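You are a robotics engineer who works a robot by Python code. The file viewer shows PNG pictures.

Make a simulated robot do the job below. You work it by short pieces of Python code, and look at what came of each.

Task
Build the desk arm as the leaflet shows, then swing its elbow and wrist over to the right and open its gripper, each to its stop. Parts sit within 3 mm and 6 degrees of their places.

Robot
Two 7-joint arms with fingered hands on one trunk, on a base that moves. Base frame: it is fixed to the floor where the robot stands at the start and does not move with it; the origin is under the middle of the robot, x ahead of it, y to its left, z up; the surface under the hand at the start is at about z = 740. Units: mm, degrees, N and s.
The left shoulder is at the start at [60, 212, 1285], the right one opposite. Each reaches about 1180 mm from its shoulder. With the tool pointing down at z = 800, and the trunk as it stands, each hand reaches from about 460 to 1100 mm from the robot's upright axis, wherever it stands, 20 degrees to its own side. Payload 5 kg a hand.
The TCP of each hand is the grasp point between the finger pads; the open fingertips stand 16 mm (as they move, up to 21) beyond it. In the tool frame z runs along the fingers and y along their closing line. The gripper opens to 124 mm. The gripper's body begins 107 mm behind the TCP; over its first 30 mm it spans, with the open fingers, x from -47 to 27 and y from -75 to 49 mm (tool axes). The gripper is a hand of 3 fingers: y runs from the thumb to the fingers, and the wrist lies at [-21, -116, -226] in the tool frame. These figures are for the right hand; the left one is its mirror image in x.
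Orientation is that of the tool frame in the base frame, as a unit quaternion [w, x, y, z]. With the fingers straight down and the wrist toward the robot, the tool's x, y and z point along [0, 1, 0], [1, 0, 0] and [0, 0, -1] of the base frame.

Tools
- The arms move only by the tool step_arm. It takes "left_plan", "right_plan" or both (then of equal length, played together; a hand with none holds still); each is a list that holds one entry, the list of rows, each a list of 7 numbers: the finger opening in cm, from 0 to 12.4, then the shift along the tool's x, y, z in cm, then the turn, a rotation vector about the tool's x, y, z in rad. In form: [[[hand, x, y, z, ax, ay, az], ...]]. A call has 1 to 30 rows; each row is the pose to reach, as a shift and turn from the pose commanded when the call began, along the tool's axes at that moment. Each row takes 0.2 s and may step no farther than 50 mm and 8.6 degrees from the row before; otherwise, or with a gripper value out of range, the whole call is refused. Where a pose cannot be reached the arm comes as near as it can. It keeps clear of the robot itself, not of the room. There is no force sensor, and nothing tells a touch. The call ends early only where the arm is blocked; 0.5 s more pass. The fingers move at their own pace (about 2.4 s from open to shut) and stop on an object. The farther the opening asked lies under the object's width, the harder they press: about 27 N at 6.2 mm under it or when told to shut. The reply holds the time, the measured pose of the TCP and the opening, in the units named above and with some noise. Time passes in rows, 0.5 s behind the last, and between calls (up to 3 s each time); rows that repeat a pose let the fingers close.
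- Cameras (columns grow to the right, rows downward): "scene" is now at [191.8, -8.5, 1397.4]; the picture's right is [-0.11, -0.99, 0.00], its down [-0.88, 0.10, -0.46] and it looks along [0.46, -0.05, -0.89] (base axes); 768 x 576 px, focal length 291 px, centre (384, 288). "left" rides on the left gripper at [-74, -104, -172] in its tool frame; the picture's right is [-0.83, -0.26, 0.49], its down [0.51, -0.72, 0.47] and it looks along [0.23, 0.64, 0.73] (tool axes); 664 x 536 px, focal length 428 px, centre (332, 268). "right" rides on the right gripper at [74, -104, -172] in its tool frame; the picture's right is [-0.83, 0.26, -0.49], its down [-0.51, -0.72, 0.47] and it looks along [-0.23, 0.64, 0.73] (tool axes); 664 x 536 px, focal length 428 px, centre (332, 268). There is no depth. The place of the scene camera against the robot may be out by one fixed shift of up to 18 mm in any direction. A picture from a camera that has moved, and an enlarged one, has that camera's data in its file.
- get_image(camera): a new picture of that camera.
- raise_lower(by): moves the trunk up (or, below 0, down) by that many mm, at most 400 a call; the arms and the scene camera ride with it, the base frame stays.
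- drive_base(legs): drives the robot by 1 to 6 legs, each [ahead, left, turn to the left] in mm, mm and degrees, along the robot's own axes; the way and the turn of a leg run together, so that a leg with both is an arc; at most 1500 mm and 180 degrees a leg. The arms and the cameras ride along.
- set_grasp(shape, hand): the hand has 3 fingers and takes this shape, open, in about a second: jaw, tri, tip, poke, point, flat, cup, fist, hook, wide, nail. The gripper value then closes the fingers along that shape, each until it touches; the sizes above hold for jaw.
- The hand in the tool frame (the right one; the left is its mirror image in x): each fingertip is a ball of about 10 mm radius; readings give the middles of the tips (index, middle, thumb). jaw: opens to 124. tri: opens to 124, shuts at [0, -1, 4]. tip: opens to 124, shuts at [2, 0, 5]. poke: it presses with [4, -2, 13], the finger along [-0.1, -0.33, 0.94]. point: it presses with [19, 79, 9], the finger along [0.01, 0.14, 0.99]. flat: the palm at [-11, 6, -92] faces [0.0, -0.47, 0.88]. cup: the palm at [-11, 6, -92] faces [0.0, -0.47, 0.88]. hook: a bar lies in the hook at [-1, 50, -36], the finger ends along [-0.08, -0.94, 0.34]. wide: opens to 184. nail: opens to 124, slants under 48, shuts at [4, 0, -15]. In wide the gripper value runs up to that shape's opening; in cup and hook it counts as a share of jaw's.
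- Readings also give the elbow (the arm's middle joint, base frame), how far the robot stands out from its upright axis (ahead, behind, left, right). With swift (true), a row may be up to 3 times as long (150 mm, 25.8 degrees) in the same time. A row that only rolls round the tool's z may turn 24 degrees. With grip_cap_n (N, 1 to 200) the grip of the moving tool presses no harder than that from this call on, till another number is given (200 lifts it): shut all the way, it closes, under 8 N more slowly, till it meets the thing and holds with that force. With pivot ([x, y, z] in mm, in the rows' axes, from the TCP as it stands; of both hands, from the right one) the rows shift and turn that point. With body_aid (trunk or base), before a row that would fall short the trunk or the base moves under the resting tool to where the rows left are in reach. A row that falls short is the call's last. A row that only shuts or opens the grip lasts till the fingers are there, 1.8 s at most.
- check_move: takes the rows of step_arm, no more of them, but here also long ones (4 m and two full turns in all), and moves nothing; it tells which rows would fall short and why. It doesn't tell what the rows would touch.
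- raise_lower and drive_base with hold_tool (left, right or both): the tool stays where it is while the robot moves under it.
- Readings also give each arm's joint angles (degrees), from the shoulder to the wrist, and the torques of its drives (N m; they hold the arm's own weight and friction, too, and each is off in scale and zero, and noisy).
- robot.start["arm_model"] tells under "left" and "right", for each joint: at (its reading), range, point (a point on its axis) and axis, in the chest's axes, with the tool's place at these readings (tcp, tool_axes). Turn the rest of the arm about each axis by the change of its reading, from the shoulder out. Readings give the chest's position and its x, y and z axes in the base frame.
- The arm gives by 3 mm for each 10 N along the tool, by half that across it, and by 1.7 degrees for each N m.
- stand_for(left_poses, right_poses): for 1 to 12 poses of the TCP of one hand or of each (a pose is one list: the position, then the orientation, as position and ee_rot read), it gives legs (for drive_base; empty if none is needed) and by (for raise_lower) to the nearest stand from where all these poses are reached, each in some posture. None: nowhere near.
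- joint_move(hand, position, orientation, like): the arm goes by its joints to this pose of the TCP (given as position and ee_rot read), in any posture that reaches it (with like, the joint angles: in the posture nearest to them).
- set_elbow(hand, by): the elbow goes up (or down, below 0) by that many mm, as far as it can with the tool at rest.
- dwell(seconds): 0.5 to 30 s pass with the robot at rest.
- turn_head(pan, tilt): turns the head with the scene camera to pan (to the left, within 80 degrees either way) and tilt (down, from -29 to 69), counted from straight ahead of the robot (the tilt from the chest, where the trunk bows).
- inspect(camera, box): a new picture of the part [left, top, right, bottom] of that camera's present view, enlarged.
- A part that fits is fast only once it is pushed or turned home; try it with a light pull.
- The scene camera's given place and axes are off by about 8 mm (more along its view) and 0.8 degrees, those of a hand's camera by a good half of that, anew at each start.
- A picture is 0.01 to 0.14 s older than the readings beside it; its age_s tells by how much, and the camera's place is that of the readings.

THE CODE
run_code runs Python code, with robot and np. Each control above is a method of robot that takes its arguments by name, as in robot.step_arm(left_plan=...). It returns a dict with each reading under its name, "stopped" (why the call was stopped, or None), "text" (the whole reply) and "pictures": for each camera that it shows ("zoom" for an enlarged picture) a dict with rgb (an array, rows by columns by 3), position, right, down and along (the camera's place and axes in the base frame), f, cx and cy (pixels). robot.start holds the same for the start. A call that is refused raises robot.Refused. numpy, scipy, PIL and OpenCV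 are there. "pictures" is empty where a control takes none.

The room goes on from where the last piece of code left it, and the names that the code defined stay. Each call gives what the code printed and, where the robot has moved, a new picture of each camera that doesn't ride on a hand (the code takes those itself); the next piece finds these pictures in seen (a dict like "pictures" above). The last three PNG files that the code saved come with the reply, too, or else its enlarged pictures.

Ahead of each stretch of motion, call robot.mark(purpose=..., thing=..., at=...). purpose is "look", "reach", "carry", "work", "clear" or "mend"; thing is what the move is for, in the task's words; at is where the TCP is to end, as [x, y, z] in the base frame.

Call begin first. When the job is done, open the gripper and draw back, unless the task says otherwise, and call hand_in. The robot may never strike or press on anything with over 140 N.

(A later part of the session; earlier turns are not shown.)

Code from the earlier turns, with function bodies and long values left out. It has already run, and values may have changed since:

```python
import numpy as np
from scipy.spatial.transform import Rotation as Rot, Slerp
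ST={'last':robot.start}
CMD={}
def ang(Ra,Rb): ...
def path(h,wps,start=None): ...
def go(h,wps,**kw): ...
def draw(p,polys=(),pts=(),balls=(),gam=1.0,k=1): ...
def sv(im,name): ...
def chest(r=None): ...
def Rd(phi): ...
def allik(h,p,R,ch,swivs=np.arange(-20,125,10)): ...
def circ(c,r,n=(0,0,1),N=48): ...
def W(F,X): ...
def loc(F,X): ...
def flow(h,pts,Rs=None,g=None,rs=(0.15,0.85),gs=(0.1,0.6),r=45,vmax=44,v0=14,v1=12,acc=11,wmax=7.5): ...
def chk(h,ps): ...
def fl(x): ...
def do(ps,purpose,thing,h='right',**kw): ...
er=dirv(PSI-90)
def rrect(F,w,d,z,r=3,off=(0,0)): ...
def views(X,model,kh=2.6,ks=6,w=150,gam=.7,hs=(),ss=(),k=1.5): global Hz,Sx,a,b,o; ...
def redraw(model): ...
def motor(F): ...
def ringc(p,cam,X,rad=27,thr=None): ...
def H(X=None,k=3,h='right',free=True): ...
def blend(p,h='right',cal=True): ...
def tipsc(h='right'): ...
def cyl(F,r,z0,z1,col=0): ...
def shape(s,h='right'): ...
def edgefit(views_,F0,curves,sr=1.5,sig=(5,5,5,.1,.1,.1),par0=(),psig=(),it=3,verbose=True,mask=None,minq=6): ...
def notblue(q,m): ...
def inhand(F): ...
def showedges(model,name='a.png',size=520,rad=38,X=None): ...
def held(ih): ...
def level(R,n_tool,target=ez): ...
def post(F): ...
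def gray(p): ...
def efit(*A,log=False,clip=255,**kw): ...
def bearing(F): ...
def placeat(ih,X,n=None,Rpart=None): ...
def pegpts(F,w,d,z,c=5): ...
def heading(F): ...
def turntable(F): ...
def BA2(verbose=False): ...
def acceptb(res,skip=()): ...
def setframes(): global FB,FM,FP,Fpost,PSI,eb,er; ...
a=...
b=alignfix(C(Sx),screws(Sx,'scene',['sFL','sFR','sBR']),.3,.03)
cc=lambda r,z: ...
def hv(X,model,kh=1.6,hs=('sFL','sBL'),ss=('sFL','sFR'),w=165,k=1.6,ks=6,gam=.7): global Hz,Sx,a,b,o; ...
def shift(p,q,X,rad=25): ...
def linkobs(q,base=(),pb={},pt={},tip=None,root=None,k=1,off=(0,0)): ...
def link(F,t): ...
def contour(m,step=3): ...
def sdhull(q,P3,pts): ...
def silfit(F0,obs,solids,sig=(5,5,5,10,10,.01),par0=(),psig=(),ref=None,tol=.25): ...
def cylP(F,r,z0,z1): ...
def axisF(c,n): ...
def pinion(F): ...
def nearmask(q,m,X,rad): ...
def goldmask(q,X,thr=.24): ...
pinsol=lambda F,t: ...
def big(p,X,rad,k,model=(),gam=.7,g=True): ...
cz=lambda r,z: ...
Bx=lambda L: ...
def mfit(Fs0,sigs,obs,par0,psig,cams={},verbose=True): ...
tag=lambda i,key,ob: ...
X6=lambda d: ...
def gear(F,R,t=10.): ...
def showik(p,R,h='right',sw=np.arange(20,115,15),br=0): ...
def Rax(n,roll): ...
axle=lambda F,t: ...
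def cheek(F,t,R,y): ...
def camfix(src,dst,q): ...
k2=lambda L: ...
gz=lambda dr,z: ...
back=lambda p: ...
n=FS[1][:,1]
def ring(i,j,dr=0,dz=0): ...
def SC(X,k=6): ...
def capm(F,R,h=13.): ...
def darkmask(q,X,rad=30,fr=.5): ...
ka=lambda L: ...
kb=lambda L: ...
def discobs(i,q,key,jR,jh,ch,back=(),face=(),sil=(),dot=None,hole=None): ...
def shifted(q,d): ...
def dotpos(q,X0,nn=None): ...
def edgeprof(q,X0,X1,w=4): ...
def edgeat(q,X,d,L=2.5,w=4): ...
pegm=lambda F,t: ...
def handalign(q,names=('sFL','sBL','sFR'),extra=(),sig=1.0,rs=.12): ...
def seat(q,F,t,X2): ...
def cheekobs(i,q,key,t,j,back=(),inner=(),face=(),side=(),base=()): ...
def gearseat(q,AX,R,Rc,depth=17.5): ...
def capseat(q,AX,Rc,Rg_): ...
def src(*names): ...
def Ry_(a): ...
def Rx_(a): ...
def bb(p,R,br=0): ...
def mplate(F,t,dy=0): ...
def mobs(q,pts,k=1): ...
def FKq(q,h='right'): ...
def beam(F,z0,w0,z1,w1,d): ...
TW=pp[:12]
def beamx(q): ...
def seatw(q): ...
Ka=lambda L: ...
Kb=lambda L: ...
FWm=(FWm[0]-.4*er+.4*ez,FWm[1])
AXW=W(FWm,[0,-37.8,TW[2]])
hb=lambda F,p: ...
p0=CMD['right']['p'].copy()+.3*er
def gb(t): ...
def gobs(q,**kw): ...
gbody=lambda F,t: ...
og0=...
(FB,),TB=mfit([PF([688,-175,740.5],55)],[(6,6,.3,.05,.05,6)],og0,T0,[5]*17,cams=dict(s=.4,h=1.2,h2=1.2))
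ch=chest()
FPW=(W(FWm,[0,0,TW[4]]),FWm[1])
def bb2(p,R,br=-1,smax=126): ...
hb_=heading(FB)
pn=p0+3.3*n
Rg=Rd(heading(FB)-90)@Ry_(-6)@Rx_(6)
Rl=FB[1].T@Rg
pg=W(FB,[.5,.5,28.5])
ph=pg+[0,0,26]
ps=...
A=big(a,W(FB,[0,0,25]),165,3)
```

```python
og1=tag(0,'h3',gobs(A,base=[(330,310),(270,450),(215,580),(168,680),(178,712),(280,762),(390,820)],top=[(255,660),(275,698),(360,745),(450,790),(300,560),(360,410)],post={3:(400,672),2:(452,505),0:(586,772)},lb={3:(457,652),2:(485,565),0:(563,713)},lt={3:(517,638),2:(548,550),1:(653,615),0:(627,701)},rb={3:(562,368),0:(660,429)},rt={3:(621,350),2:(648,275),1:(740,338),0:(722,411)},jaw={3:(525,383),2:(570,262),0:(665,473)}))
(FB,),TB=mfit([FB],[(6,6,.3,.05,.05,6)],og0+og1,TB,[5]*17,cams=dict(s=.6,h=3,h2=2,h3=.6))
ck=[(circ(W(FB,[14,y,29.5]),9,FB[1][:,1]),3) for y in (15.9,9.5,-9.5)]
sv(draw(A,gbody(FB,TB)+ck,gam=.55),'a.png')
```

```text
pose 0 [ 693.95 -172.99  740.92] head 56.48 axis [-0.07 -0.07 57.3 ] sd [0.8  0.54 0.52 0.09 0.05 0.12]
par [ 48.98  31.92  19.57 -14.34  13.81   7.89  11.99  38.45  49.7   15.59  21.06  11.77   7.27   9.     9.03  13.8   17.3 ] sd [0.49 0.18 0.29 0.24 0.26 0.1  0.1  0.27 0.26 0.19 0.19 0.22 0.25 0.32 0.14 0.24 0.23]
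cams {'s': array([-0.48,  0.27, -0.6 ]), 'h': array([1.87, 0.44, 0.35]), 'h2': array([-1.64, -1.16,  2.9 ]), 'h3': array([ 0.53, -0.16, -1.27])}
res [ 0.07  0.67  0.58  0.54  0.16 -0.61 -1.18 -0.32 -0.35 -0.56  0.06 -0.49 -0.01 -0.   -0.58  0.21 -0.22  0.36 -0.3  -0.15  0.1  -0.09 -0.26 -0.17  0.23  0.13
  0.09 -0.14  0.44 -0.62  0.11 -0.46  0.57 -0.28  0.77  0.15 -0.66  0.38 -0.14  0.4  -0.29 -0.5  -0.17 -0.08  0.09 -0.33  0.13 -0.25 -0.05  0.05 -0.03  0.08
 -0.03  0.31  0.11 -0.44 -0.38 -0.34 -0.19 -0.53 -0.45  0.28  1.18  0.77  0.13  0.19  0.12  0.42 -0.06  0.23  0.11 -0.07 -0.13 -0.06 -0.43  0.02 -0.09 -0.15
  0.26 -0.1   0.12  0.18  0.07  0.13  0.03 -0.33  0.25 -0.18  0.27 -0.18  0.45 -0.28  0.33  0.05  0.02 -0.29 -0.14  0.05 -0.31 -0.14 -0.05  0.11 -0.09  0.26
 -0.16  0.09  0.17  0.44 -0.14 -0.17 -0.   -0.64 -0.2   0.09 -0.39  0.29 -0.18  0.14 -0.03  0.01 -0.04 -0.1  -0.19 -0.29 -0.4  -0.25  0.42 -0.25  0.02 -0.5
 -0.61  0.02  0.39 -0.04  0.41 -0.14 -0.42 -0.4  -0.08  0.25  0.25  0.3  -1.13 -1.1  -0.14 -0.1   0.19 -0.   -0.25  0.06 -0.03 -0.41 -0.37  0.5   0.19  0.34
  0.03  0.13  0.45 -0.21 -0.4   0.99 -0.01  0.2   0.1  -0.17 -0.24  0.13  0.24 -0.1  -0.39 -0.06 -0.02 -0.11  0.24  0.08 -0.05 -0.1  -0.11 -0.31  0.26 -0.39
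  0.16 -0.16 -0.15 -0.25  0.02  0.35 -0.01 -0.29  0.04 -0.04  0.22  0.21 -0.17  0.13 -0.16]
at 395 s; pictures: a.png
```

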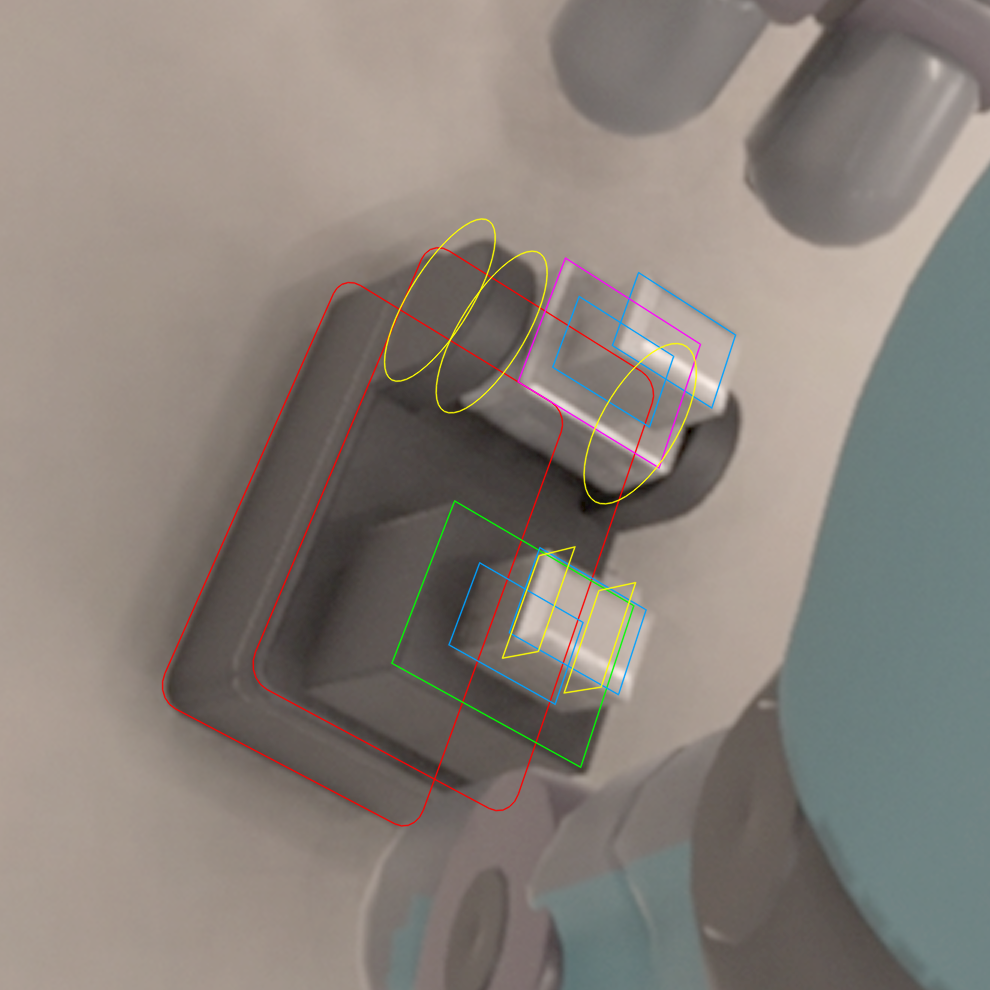

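```python
dd=np.array([.4,-.2,-1.5]); pg=W(FB,[1,.5,26.3])-dd
do(path('right',[dict(p=pg+[0,0,8],v=10),dict(p=pg,g=58,n=2),dict(g=50,n=1),dict(g=44,n=1),dict(g=36,n=2)]),'reach','gripper body'); print(ST['last']['right_fingertips'])
ih=inhand((FB[0]-dd,FB[1]))
do(path('right',[dict(p=pg+[0,0,5],n=1),dict(p=pg+[0,0,25],v=10)]),'carry','gripper body'); print(ST['last']['right_fingertips'])
Fh=held(ih); Fh=(Fh[0]+dd,Fh[1])
hv(W(Fh,[0,0,25]),gbody(Fh,TB),kh=1.8,hs=(),ss=(),w=120,gam=.55)
```

```text
every row is in reach
right tcp [ 693.88 -172.86  769.23] err [-0.74  0.09  0.51] (read [ 1.07 -0.94  0.28] ) aerr [-0.12 -0.18  0.07] w 41.8 q [ 82.  34. -66.  57.  34. -76.  72.]
[[13.2, 30.5, 5.2], [-11.6, 31.4, 4.3], [0.3, -29.2, 3.5]]
every row is in reach
right tcp [ 693.07 -172.8   794.05] err [-1.56  0.16  0.33] (read [-0.33 -1.24 -0.92] ) aerr [-0.11 -0.03  0.15] w 41.5 q [ 84.  35. -67.  60.  35. -78.  72.]
[[12.0, 30.9, 4.7], [-11.6, 31.4, 4.3], [0.5, -30.3, 3.3]]
at 399 s; pictures: scene, a.png, b.png
```

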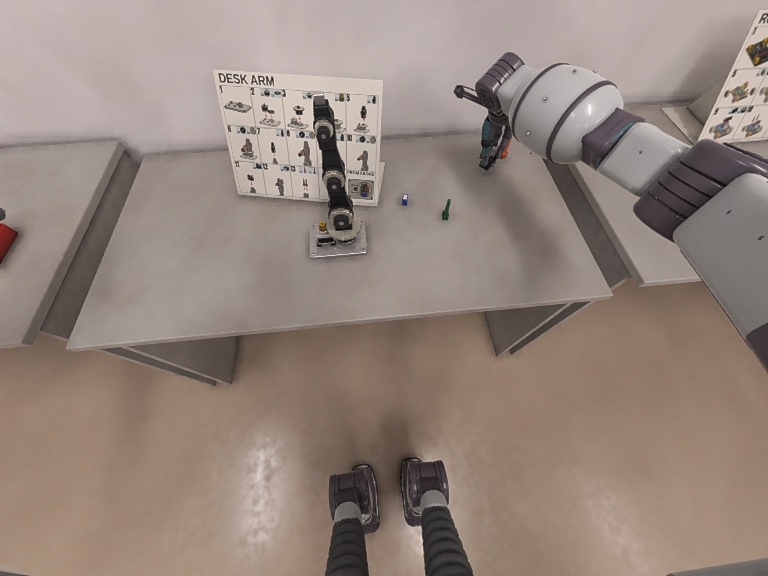

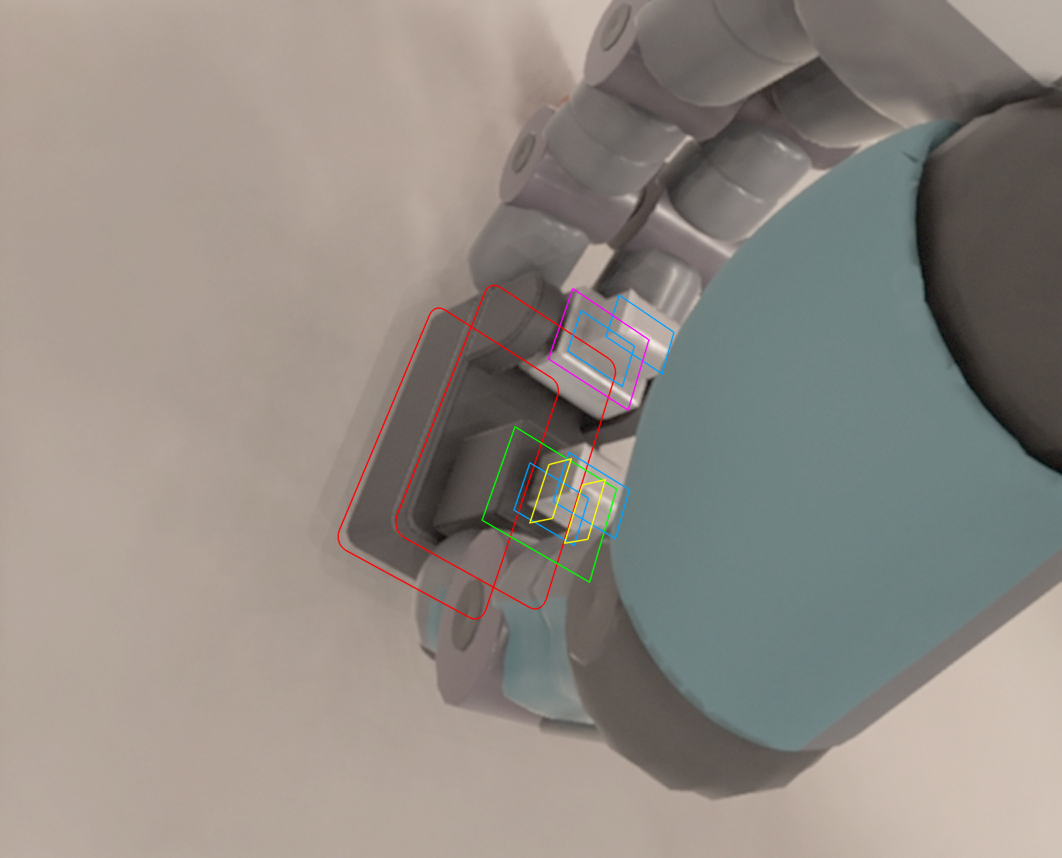

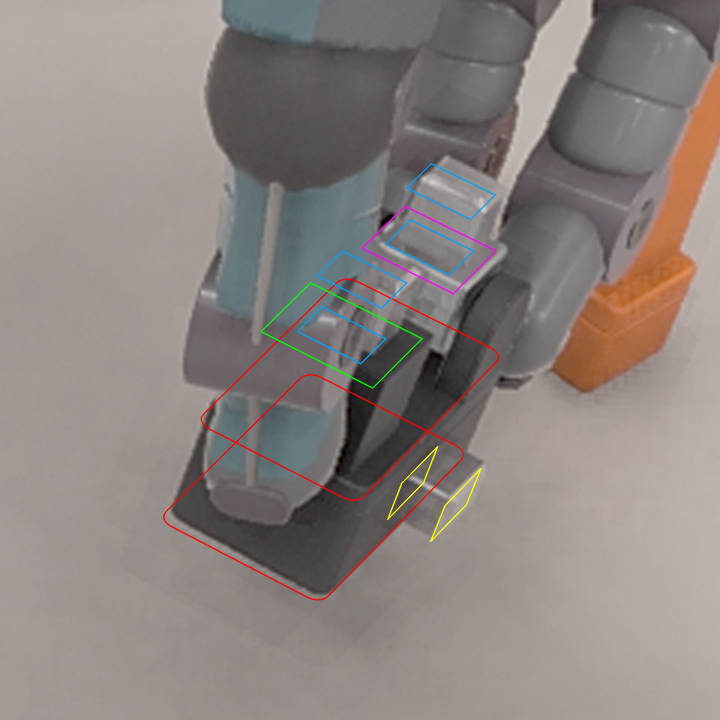

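```python
c=CMD['right']; ih=inhand((W(Fh,[1,0,1]),Fh[1])); print(ih[0])
p1,R1=placeat(ih,FPW[0]+[0,0,15.6+7.5],Rpart=FPW[1]); print(p1)
ch=chest()
for o_ in allik('right',p1,R1,ch,[100,110,120,130,140]):
    if o_[1][5]<0 and o_[1][0]>0: print(o_[0],np.round(o_[1]),round(o_[2]),np.round(o_[3]))
ps=flow('right',[np.r_[c['p'][:2],880],[480,60,1170],np.r_[p1[:2],1180],p1],Rs=[R1],rs=(.12,.85),r=55,v0=10,v1=7,vmax=40,acc=8)
for p,R,g in ps[::2]: print(np.round(p),'wrist',np.round(p+R@[-21,-116,-226]),'cam',np.round(p+R@[74,-104,-172]),'thumb',np.round(p+R@[0,-40,15]))
print(len(ps)); chk('right',ps); chk('right',ps+[(p1-[0,0,d],R1,ps[-1][2]) for d in (10,20,32)])
```

```text
[ 2.4   3.24 26.5 ]
[ 380.52  213.96 1154.78]
100 [ 126.   11.  -95.   84.   99. -120.  160.] -5 [ 292. -133. 1390.]
110 [ 132.   10. -104.   84.  105. -114.  158.] 1 [ 279. -128. 1436.]
120 [ 139.    8. -112.   84.  112. -107.  156.] 8 [ 260. -118. 1480.]
130 [ 144.    5. -121.   84.  118. -101.  153.] 14 [ 237. -101. 1519.]
140 [ 150.    2. -129.   84.  125.  -95.  149.] 18 [ 210.  -79. 1553.]
[ 695. -173.  808.] wrist [ 620. -119. 1046.] cam [675. -49. 981.] thumb [ 660. -151.  797.]
[ 693. -171.  859.] wrist [ 619. -117. 1097.] cam [ 673.  -47. 1033.] thumb [ 658. -149.  849.]
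[ 664. -140.  922.] wrist [ 594.  -79. 1159.] cam [ 655.  -14. 1095.] thumb [ 631. -115.  911.]
[624. -96. 975.] wrist [ 562.  -29. 1213.] cam [ 630.   30. 1148.] thumb [594. -68. 965.]
[ 584.  -53. 1029.] wrist [ 531.   21. 1267.] cam [ 605.   71. 1202.] thumb [ 558.  -21. 1018.]
[ 545.  -10. 1083.] wrist [ 501.   70. 1321.] cam [ 579.  111. 1256.] thumb [ 522.   25. 1072.]
[ 505.   33. 1136.] wrist [ 471.  118. 1374.] cam [ 554.  149. 1309.] thumb [ 487.   70. 1126.]
[ 462.   89. 1170.] wrist [ 438.  177. 1408.] cam [ 524.  199. 1344.] thumb [ 448.  128. 1160.]
[ 418.  155. 1176.] wrist [ 403.  245. 1414.] cam [ 491.  259. 1349.] thumb [ 408.  195. 1166.]
[ 385.  206. 1179.] wrist [ 370.  297. 1417.] cam [ 458.  310. 1352.] thumb [ 375.  246. 1169.]
[ 381.  214. 1155.] wrist [ 365.  304. 1393.] cam [ 453.  318. 1328.] thumb [ 370.  254. 1144.]
21
every row is in reach
every row is in reach
at 399 s; pictures: scene
```

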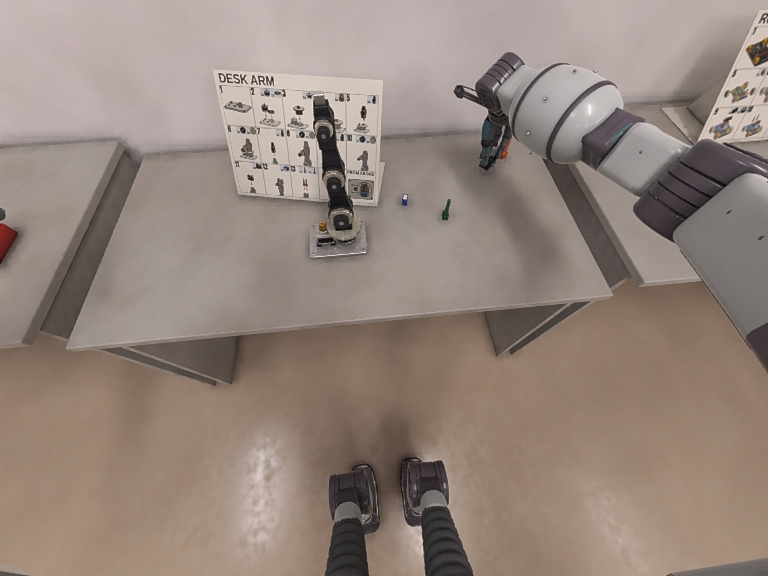

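```python
do(ps,'carry','gripper body'); print(ST['last']['right_fingertips'],ST['last']['right_elbow'])
Fh=held(ih)
hv(W(Fh,[0,0,10]),gbody(Fh,TB)+link(FWm,TW)[1:3],kh=1.5,hs=(),ss=(),ks=5,w=170,gam=.55)
```

```text
every row is in reach
right tcp [ 378.74  216.52 1155.8 ] err [-1.78  2.57  1.02] (read [0.68 1.14 0.12] ) aerr [-0.12 -0.09 -0.07] w 40.2 q [ 141.    7. -116.   84.  114. -105.  155.]
[[11.8, 32.1, 5.3], [-13.0, 29.7, 4.0], [1.2, -29.2, 3.0]] [253.3, -110.2, 1493.7]
at 403 s; pictures: scene, a.png, b.png
```

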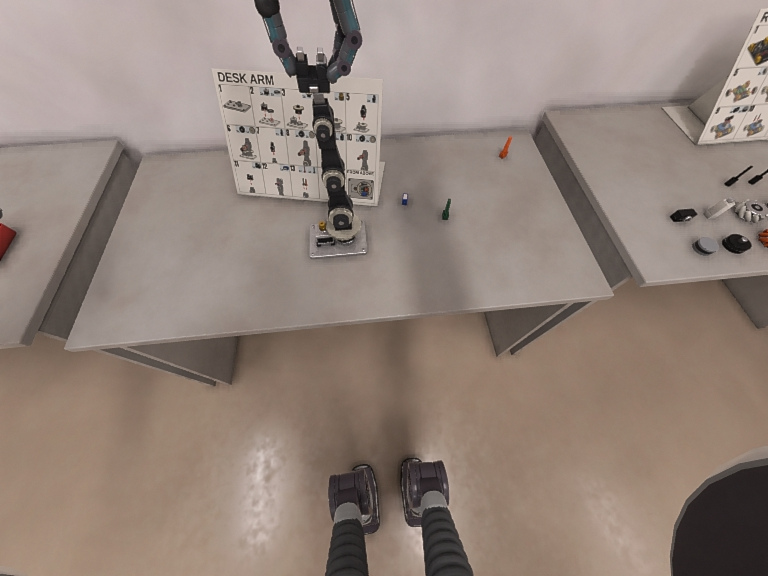

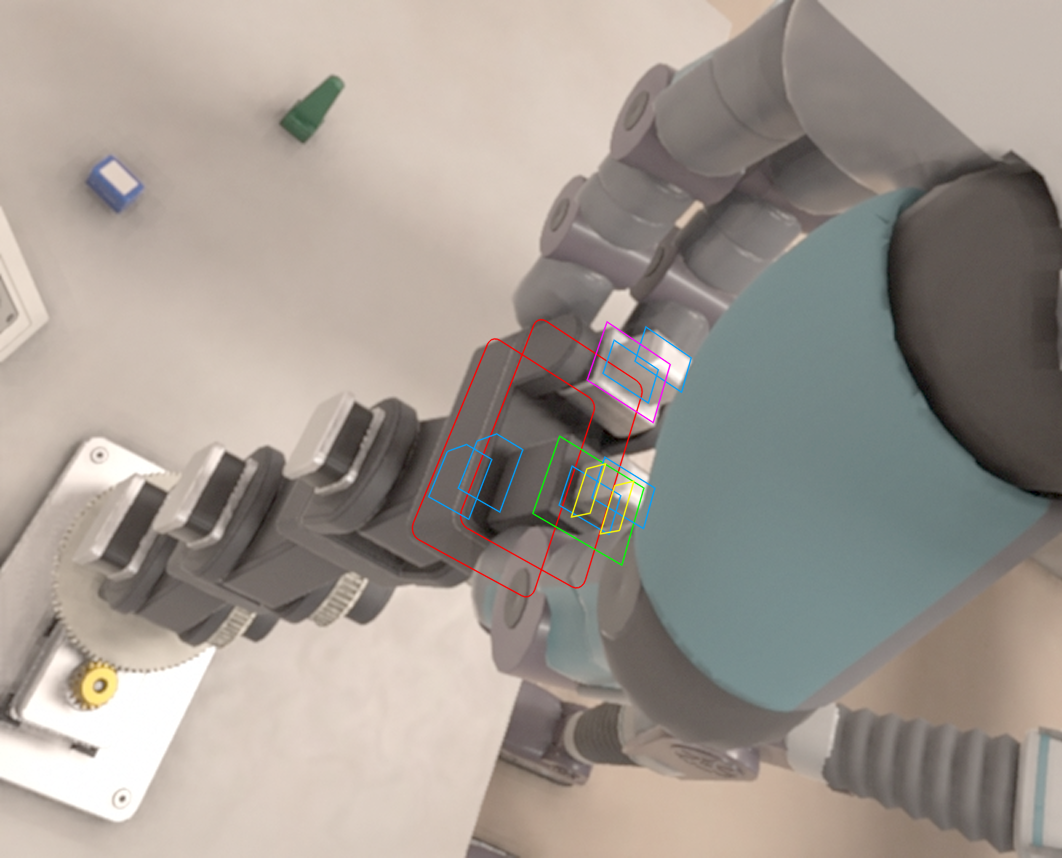

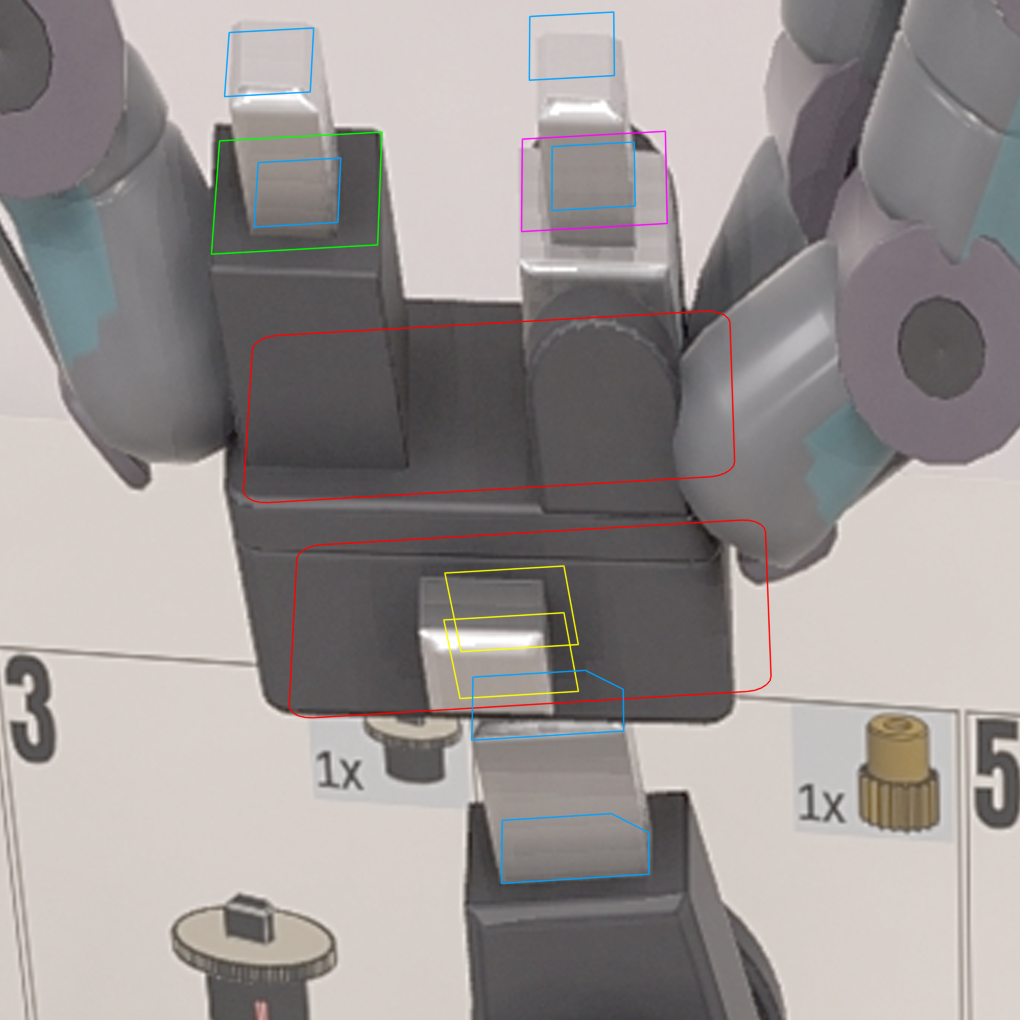

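```python
Hh=H(W(Fh,[0,0,10]),1.5); Hh2=handalign(Hh,('sFL','sBR','sBL'),sig=1.2,rs=.12)
Hq=camfix(Hh,Hh2,H(W(Fh,[0,10,0]),2.6))
A=big(Hq,W(Fh,[0,10,0]),262,2); B=big(b,W(Fh,[0,-5,14]),175,3)
sv(draw(A,[],gam=.45),'a.png'); sv(draw(B,[],gam=.55),'b.png')
sv(draw(A,gbody(Fh,TB)+[(mplate(FWm,TW),4),(cheek(FWm,TW,17.9,19.5),1),(cheek(FWm,TW,17.9,-19.5),1)]+link(FWm,TW)[:1],gam=.45),'c.png')
```

```text
cam shift [ 1.82  0.94  0.8   0.09 -0.07 -0.07] res [ 0.1   0.06  0.    0.03 -0.12 -0.11]
at 403 s; pictures: a.png, b.png, c.png
```

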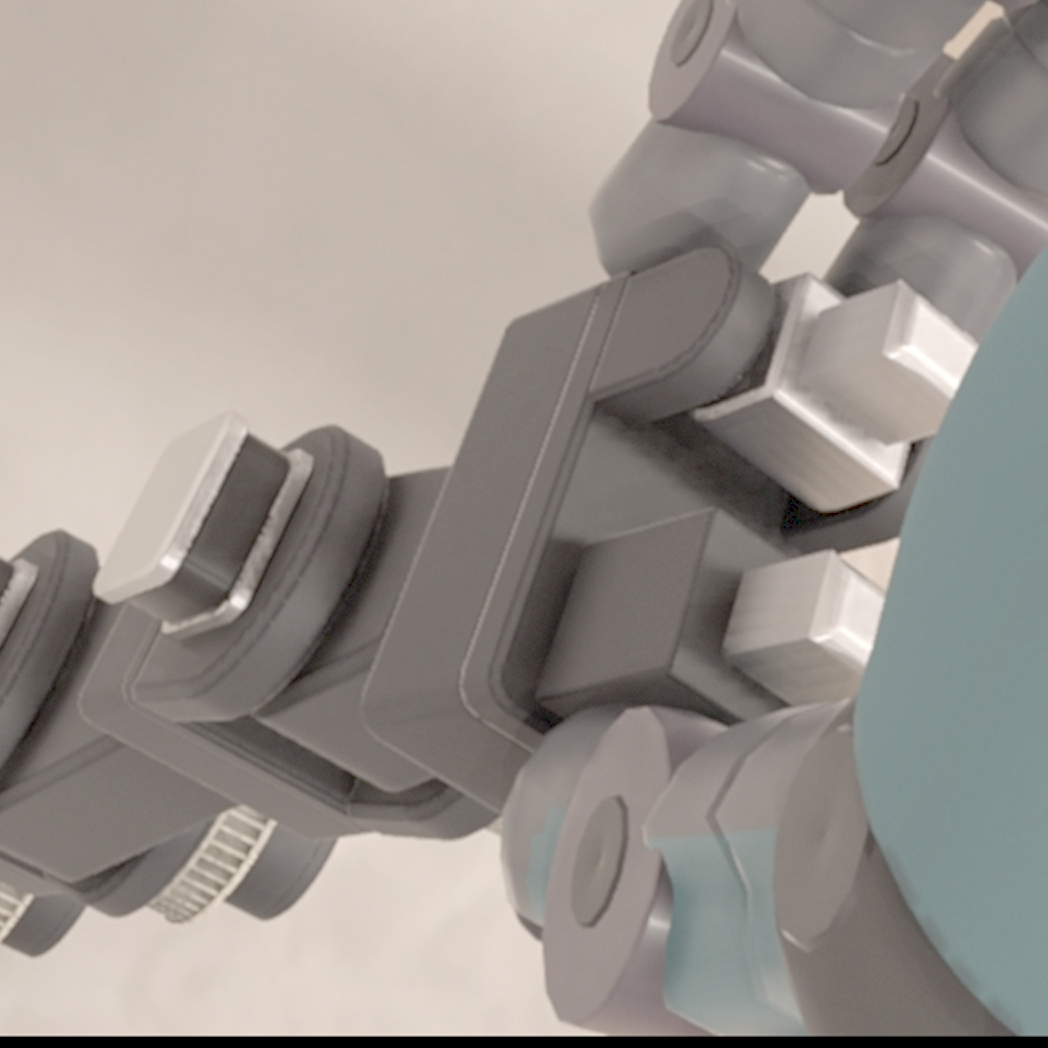

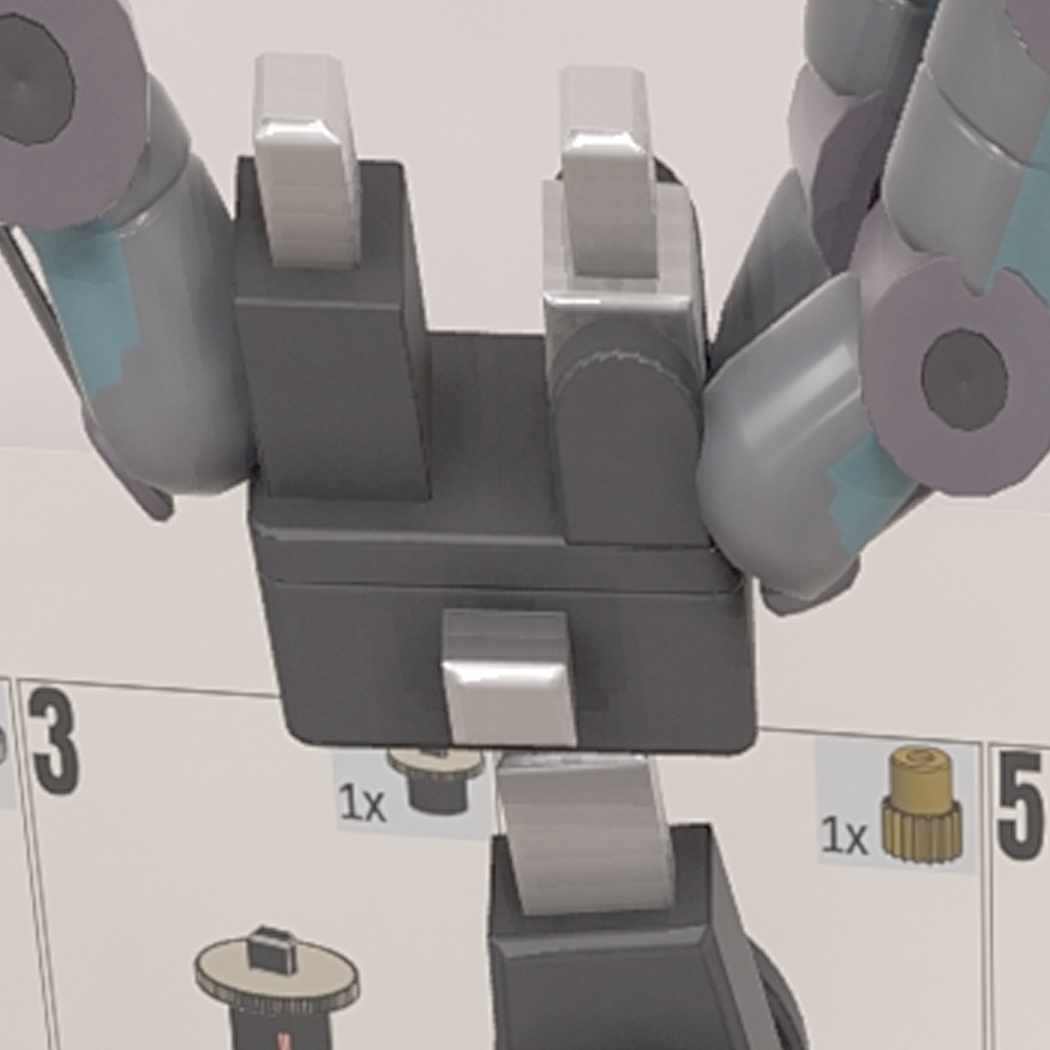

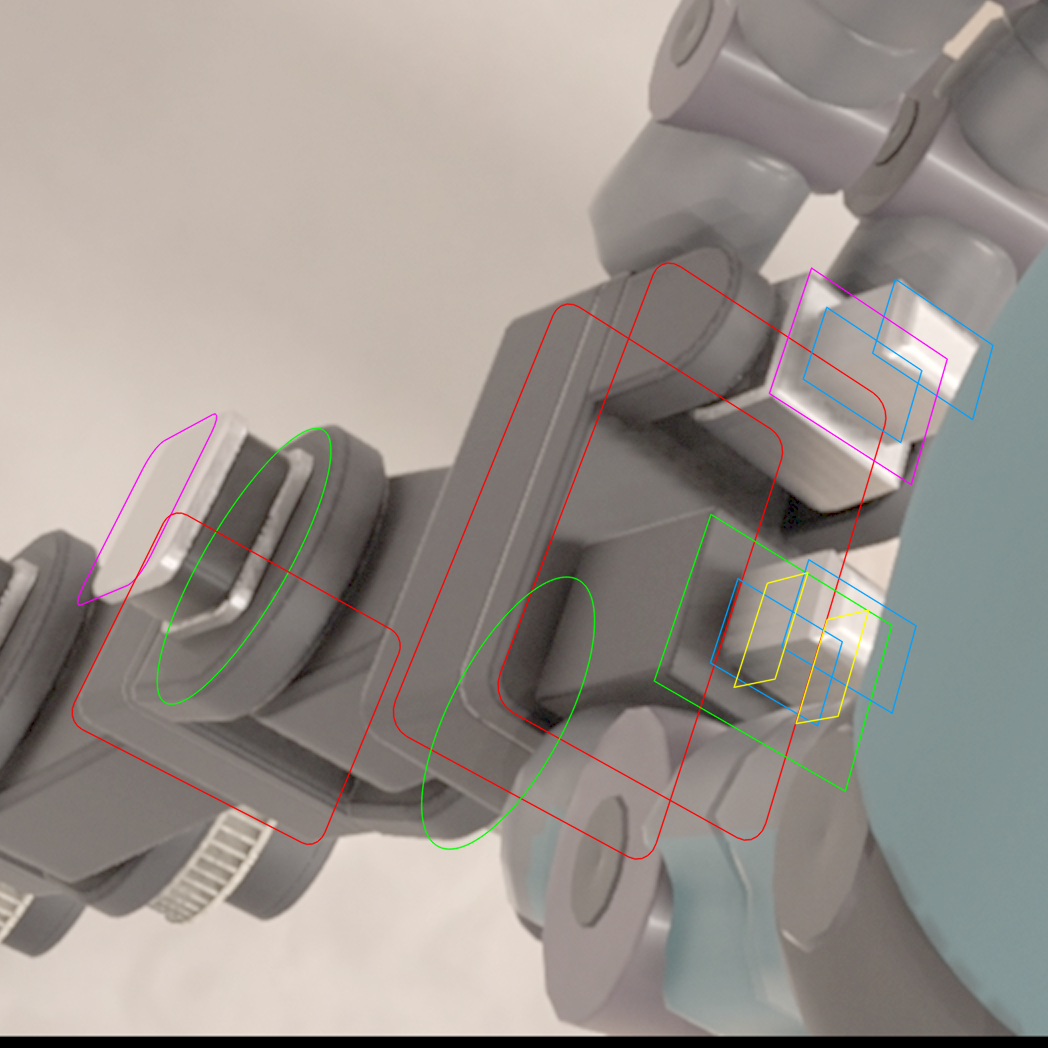

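```python
og2=tag(1,'h4',gobs(A,base=[(508,330),(470,420),(420,545),(375,665),(363,710),(380,738),(440,775),(495,810)],top=[(590,400),(545,520),(492,660),(505,715)],post={3:(670,675),2:(711,510)},lb={3:(723,655),2:(743,575)},lt={3:(810,640),2:(833,551)},rb={3:(800,383),0:(885,444)},rt={3:(884,355),2:(899,282)},jaw={3:(771,393),2:(808,274),0:(900,487)}))
og2+=tag(1,'s4',gobs(B,base=[(290,735),(310,745),(400,747),(600,752),(735,754),(755,735)],top=[(255,520),(280,530),(450,537),(720,552),(480,333)],post={0:(234,298),1:(403,305),2:(402,162),3:(237,156)},lb={0:(273,267),1:(355,269)},lt={0:(254,140),1:(337,143),3:(256,62),2:(342,64)},rb={0:(574,275),1:(657,278)},rt={0:(562,151),1:(648,154),3:(560,73),2:(645,76)},jaw={0:(543,297),1:(690,302),3:(542,181),2:(688,186)},sr={3:(443,611),2:(567,613)},st={3:(442,660),2:(567,664),0:(453,742),1:(577,745)}))
owl=[(2,A,lambda F,p:rrect(F,TW[0],TW[1],0,2.5),[(110,625),(80,700),(95,728),(170,766),(240,802),(310,836)],'h4'),(2,A,lambda F,p:mplate(F,TW,-.6),[(95,590),(125,525),(165,450),(185,432),(230,412)],'h4')]
owl+=[(2,B,(lambda i,z:lambda F,p:pegpts(F,TW[5],TW[6],z,TW[8])[i])(i,z),[uv],'s4') for i,z,uv in [(0,TW[4],(523,915)),(1,TW[4],(670,907)),(0,TW[7]-1,(496,770)),(1,TW[7]-1,(648,764))]]
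(FB0,Fq,FW2),TB=mfit([FB,Fh,FWm],[(6,6,.3,.05,.05,6),(5,5,5,8,8,8),(.3,.4,.3,.15,.2,.3)],og0+og1+og2+owl,TB,[5]*17,cams=dict(s=.6,h=3,h2=2,h3=.8,h4=1.,s4=.3))
FP3=(W(FW2,[0,0,TW[4]]),FW2[1])
print('rel',loc(FP3,Fq[0]),np.degrees(Rot.from_matrix(FP3[1].T@Fq[1]).as_rotvec()),'peg moved',FP3[0]-FPW[0])
print('tips in part',loc(Fq,tipsc()))
sv(draw(B,gbody(Fq,TB)+link(FW2,TW)[1:3],gam=.55),'b.png')
```

```text
pose 0 [ 693.65 -172.75  741.03] head 56.47 axis [-0.1  -0.08 57.3 ] sd [0.71 0.55 0.31 0.06 0.05 0.12]
pose 1 [ 383.56  217.9  1126.51] head 12.02 axis [-5.14 -5.51 56.8 ] sd [0.25 0.38 0.29 0.22 0.14 0.19]
pose 2 [ 379.98  213.36 1033.65] head 12.62 axis [-0.03 -0.03 57.3 ] sd [0.23 0.35 0.26 0.17 0.12 0.24]
par [ 47.84  32.01  20.14 -13.99  14.09   7.87  11.9   38.89  50.3   15.57  21.08  12.     7.47   9.96   9.04  13.79  17.27] sd [0.25 0.16 0.18 0.1  0.11 0.08 0.08 0.16 0.16 0.13 0.16 0.15 0.17 0.16 0.13 0.15 0.17]
cams {'s': array([-0.26,  0.26, -0.13]), 'h': array([2.  , 0.45, 0.53]), 'h2': array([-1.71, -1.12,  3.59]), 'h3': array([ 0.53, -0.26, -0.91]), 'h4': array([ 0.08,  0.79, -0.47]), 's4': array([ 0.01,  0.02, -0.05])}
res [-0.26  0.32  0.22  0.15 -0.1  -0.87 -1.45 -0.12 -0.14 -0.4   0.01 -0.54 -0.07 -0.03 -0.49  0.2  -0.09  0.35 -0.17 -0.12  0.23 -0.16 -0.16 -0.08  0.2   0.13
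  0.03 -0.15  0.39 -0.54  0.1  -0.46  0.73 -0.37  0.89  0.21 -0.65  0.35 -0.17  0.37 -0.3  -0.45 -0.15 -0.13 -0.06 -0.22 -0.17 -0.37 -0.02  0.02 -0.17  0.2
 -0.32  0.2   0.16 -0.38 -0.3  -0.28 -0.15 -0.62 -0.55  0.45  1.5   1.08  0.37  0.13  0.07  0.32 -0.16  0.21  0.09 -0.04 -0.1  -0.03 -0.4   0.   -0.11 -0.1
  0.28 -0.13  0.09  0.27  0.02  0.15 -0.07 -0.33  0.16 -0.1   0.23 -0.15  0.5  -0.32  0.33  0.12 -0.01 -0.29 -0.21  0.04 -0.37 -0.08 -0.07  0.1  -0.06  0.23
 -0.13  0.07  0.21  0.43 -0.1  -0.33  0.18 -0.6  -0.24 -0.04 -0.18  0.35 -0.2  -0.04  0.26  0.02 -0.04 -0.16 -0.39 -0.49 -0.6  -0.44  0.49 -0.24  0.05 -0.57
 -0.6  -0.04  0.43 -0.03  0.41 -0.11 -0.45 -0.45 -0.13  0.2   0.23  0.33 -1.35 -1.18 -0.12 -0.23 -0.05 -0.25 -0.52 -0.19  0.02 -0.32 -0.29  0.5   0.46  0.6
  0.28  0.09  0.42 -0.26 -0.38  0.95  0.01  0.19  0.15 -0.16 -0.19  0.14  0.31 -0.17 -0.38  0.07  0.01  0.01  0.29  0.14 -0.03 -0.04 -0.11 -0.3   0.35 -0.45
  0.21 -0.04 -0.09 -0.13  0.09  0.4   0.02 -0.23  0.06 -0.06  0.3   0.19 -0.1   0.09 -0.09 -0.13  0.15  0.26  0.08 -0.23 -0.12 -0.06  0.09 -0.04  0.21  0.55
  0.93  0.02 -0.2   0.89 -0.07 -0.18  0.23  0.21 -0.05 -0.27 -0.13 -0.35  0.26  0.07 -0.3   0.26  0.24 -0.2  -0.18  0.18  0.01 -0.15 -0.02 -0.26 -0.29 -0.33
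  0.17 -0.05  0.21  0.24  0.38  0.31 -0.37 -0.27 -0.84 -0.48  0.77  0.63 -0.22 -0.25 -0.34 -0.49 -0.04 -0.16 -0.05 -0.12  0.23 -0.1   0.57 -0.01 -0.12  0.17
  0.36  0.17 -0.08 -0.11 -0.11  0.04  0.14  0.09  0.18  0.04 -0.16  0.12 -0.25  0.11 -0.03 -0.09 -0.1  -0.08  0.18  0.04  0.08 -0.03  0.16  0.21 -0.08  0.19
  0.04 -0.07 -0.19  0.04  0.15  0.88 -0.11  0.71  0.21 -0.05 -0.17 -0.13  0.89  0.03  0.13  0.01 -0.04 -0.31  0.37  0.05  0.08 -0.12 -0.09  0.26  0.02  0.36
 -0.14 -0.1   0.28 -0.12 -0.15]
rel [-3.69  4.54 21.51] [ 6.2   4.26 -0.36] peg moved [-0.2  -0.12  0.11]
tips in part [[ 33.05   9.3   20.04]
 [ 30.56 -14.61  26.7 ]
 [-28.21   0.16  26.35]]
at 403 s; pictures: b.png
```

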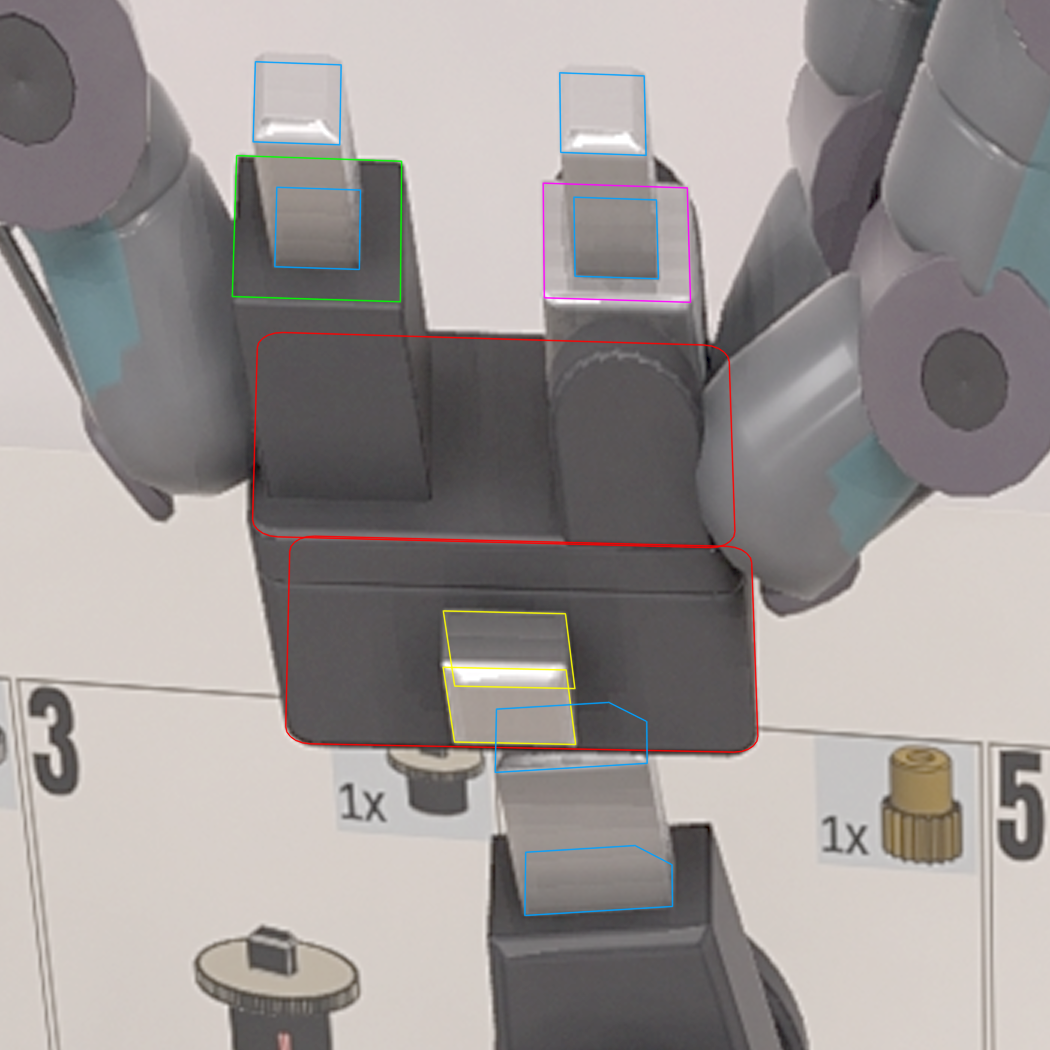

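```python
ih=inhand(Fq); Rpt=FWm[1]
pa,Ra=placeat(ih,FP3[0]+[0,0,21.5],Rpart=Rpt); print(pa,ang(Ra,CMD['right']['R']))
ch=chest()
for o_ in allik('right',pa,Ra,ch,[120,130,140,150]):
    if o_[1][5]<0 and o_[1][0]>0: print(o_[0],np.round(o_[1]),round(o_[2]),np.round(o_[3]))
chk('right',path('right',[dict(p=pa,R=Ra,n=3),dict(p=pa-[0,0,30],v=4)]))
```

```text
[ 379.53  212.12 1155.18] 7.613849680673598
120 [ 137.    6. -113.   78.  113. -114.  151.] 1 [ 263.  -93. 1466.]
130 [ 143.    3. -121.   78.  120. -108.  148.] 7 [ 241.  -77. 1503.]
140 [ 148.   -1. -129.   78.  126. -103.  144.] 12 [ 216.  -56. 1535.]
150 [ 152.   -5. -137.   78.  133.  -97.  140.] 10 [ 188.  -31. 1561.]
every row is in reach
at 403 s; pictures: scene
```

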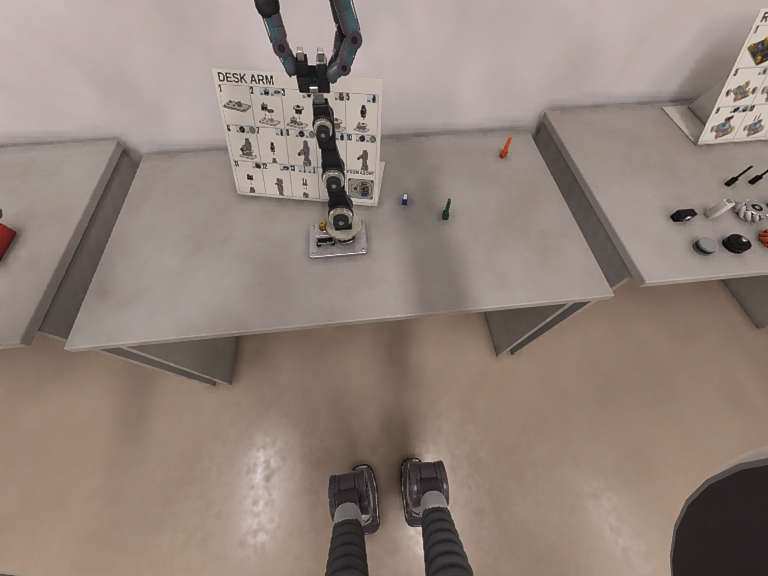

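```python
do(path('right',[dict(p=pa,R=Ra,n=3)]),'carry','gripper body'); print(ST['last']['right_fingertips'],ST['last']['right_elbow'])
Fh=held(ih)
Hh=H(W(Fh,[0,0,10]),1.5); Hh2=handalign(Hh,('sFL','sBR','sBL'),sig=1.2,rs=.12)
Hq=camfix(Hh,Hh2,H(W(Fh,[0,10,0]),2.6)); b=SC(W(Fh,[0,0,10]),5)
A=big(Hq,W(Fh,[0,10,0]),262,2); B=big(b,W(Fh,[0,-5,14]),175,3)
sv(draw(A,[],gam=.45),'a.png'); sv(draw(B,gbody(Fh,TB)+link(FW2,TW)[1:3],gam=.55),'b.png')
sv(draw(A,gbody(Fh,TB)+[(mplate(FW2,TW),4)]+link(FW2,TW)[:1],gam=.45),'c.png')
```

```text
every row is in reach
right tcp [ 379.65  214.73 1155.68] err [0.12 2.61 0.5 ] (read [ 0.17 -0.22  0.42] ) aerr [ 0.29  0.12 -0.14] w 40.2 q [ 141.    4. -118.   78.  118. -110.  149.]
[[11.8, 32.1, 5.3], [-13.0, 29.7, 4.0], [1.2, -29.2, 3.0]] [250.1, -82.3, 1492.1]
cam shift [ 0.48  1.17  0.53  0.14  0.01 -0.05] res [ 0.12  0.07 -0.02  0.05 -0.09 -0.15]
at 405 s; pictures: scene, a.png, b.png, c.png
```

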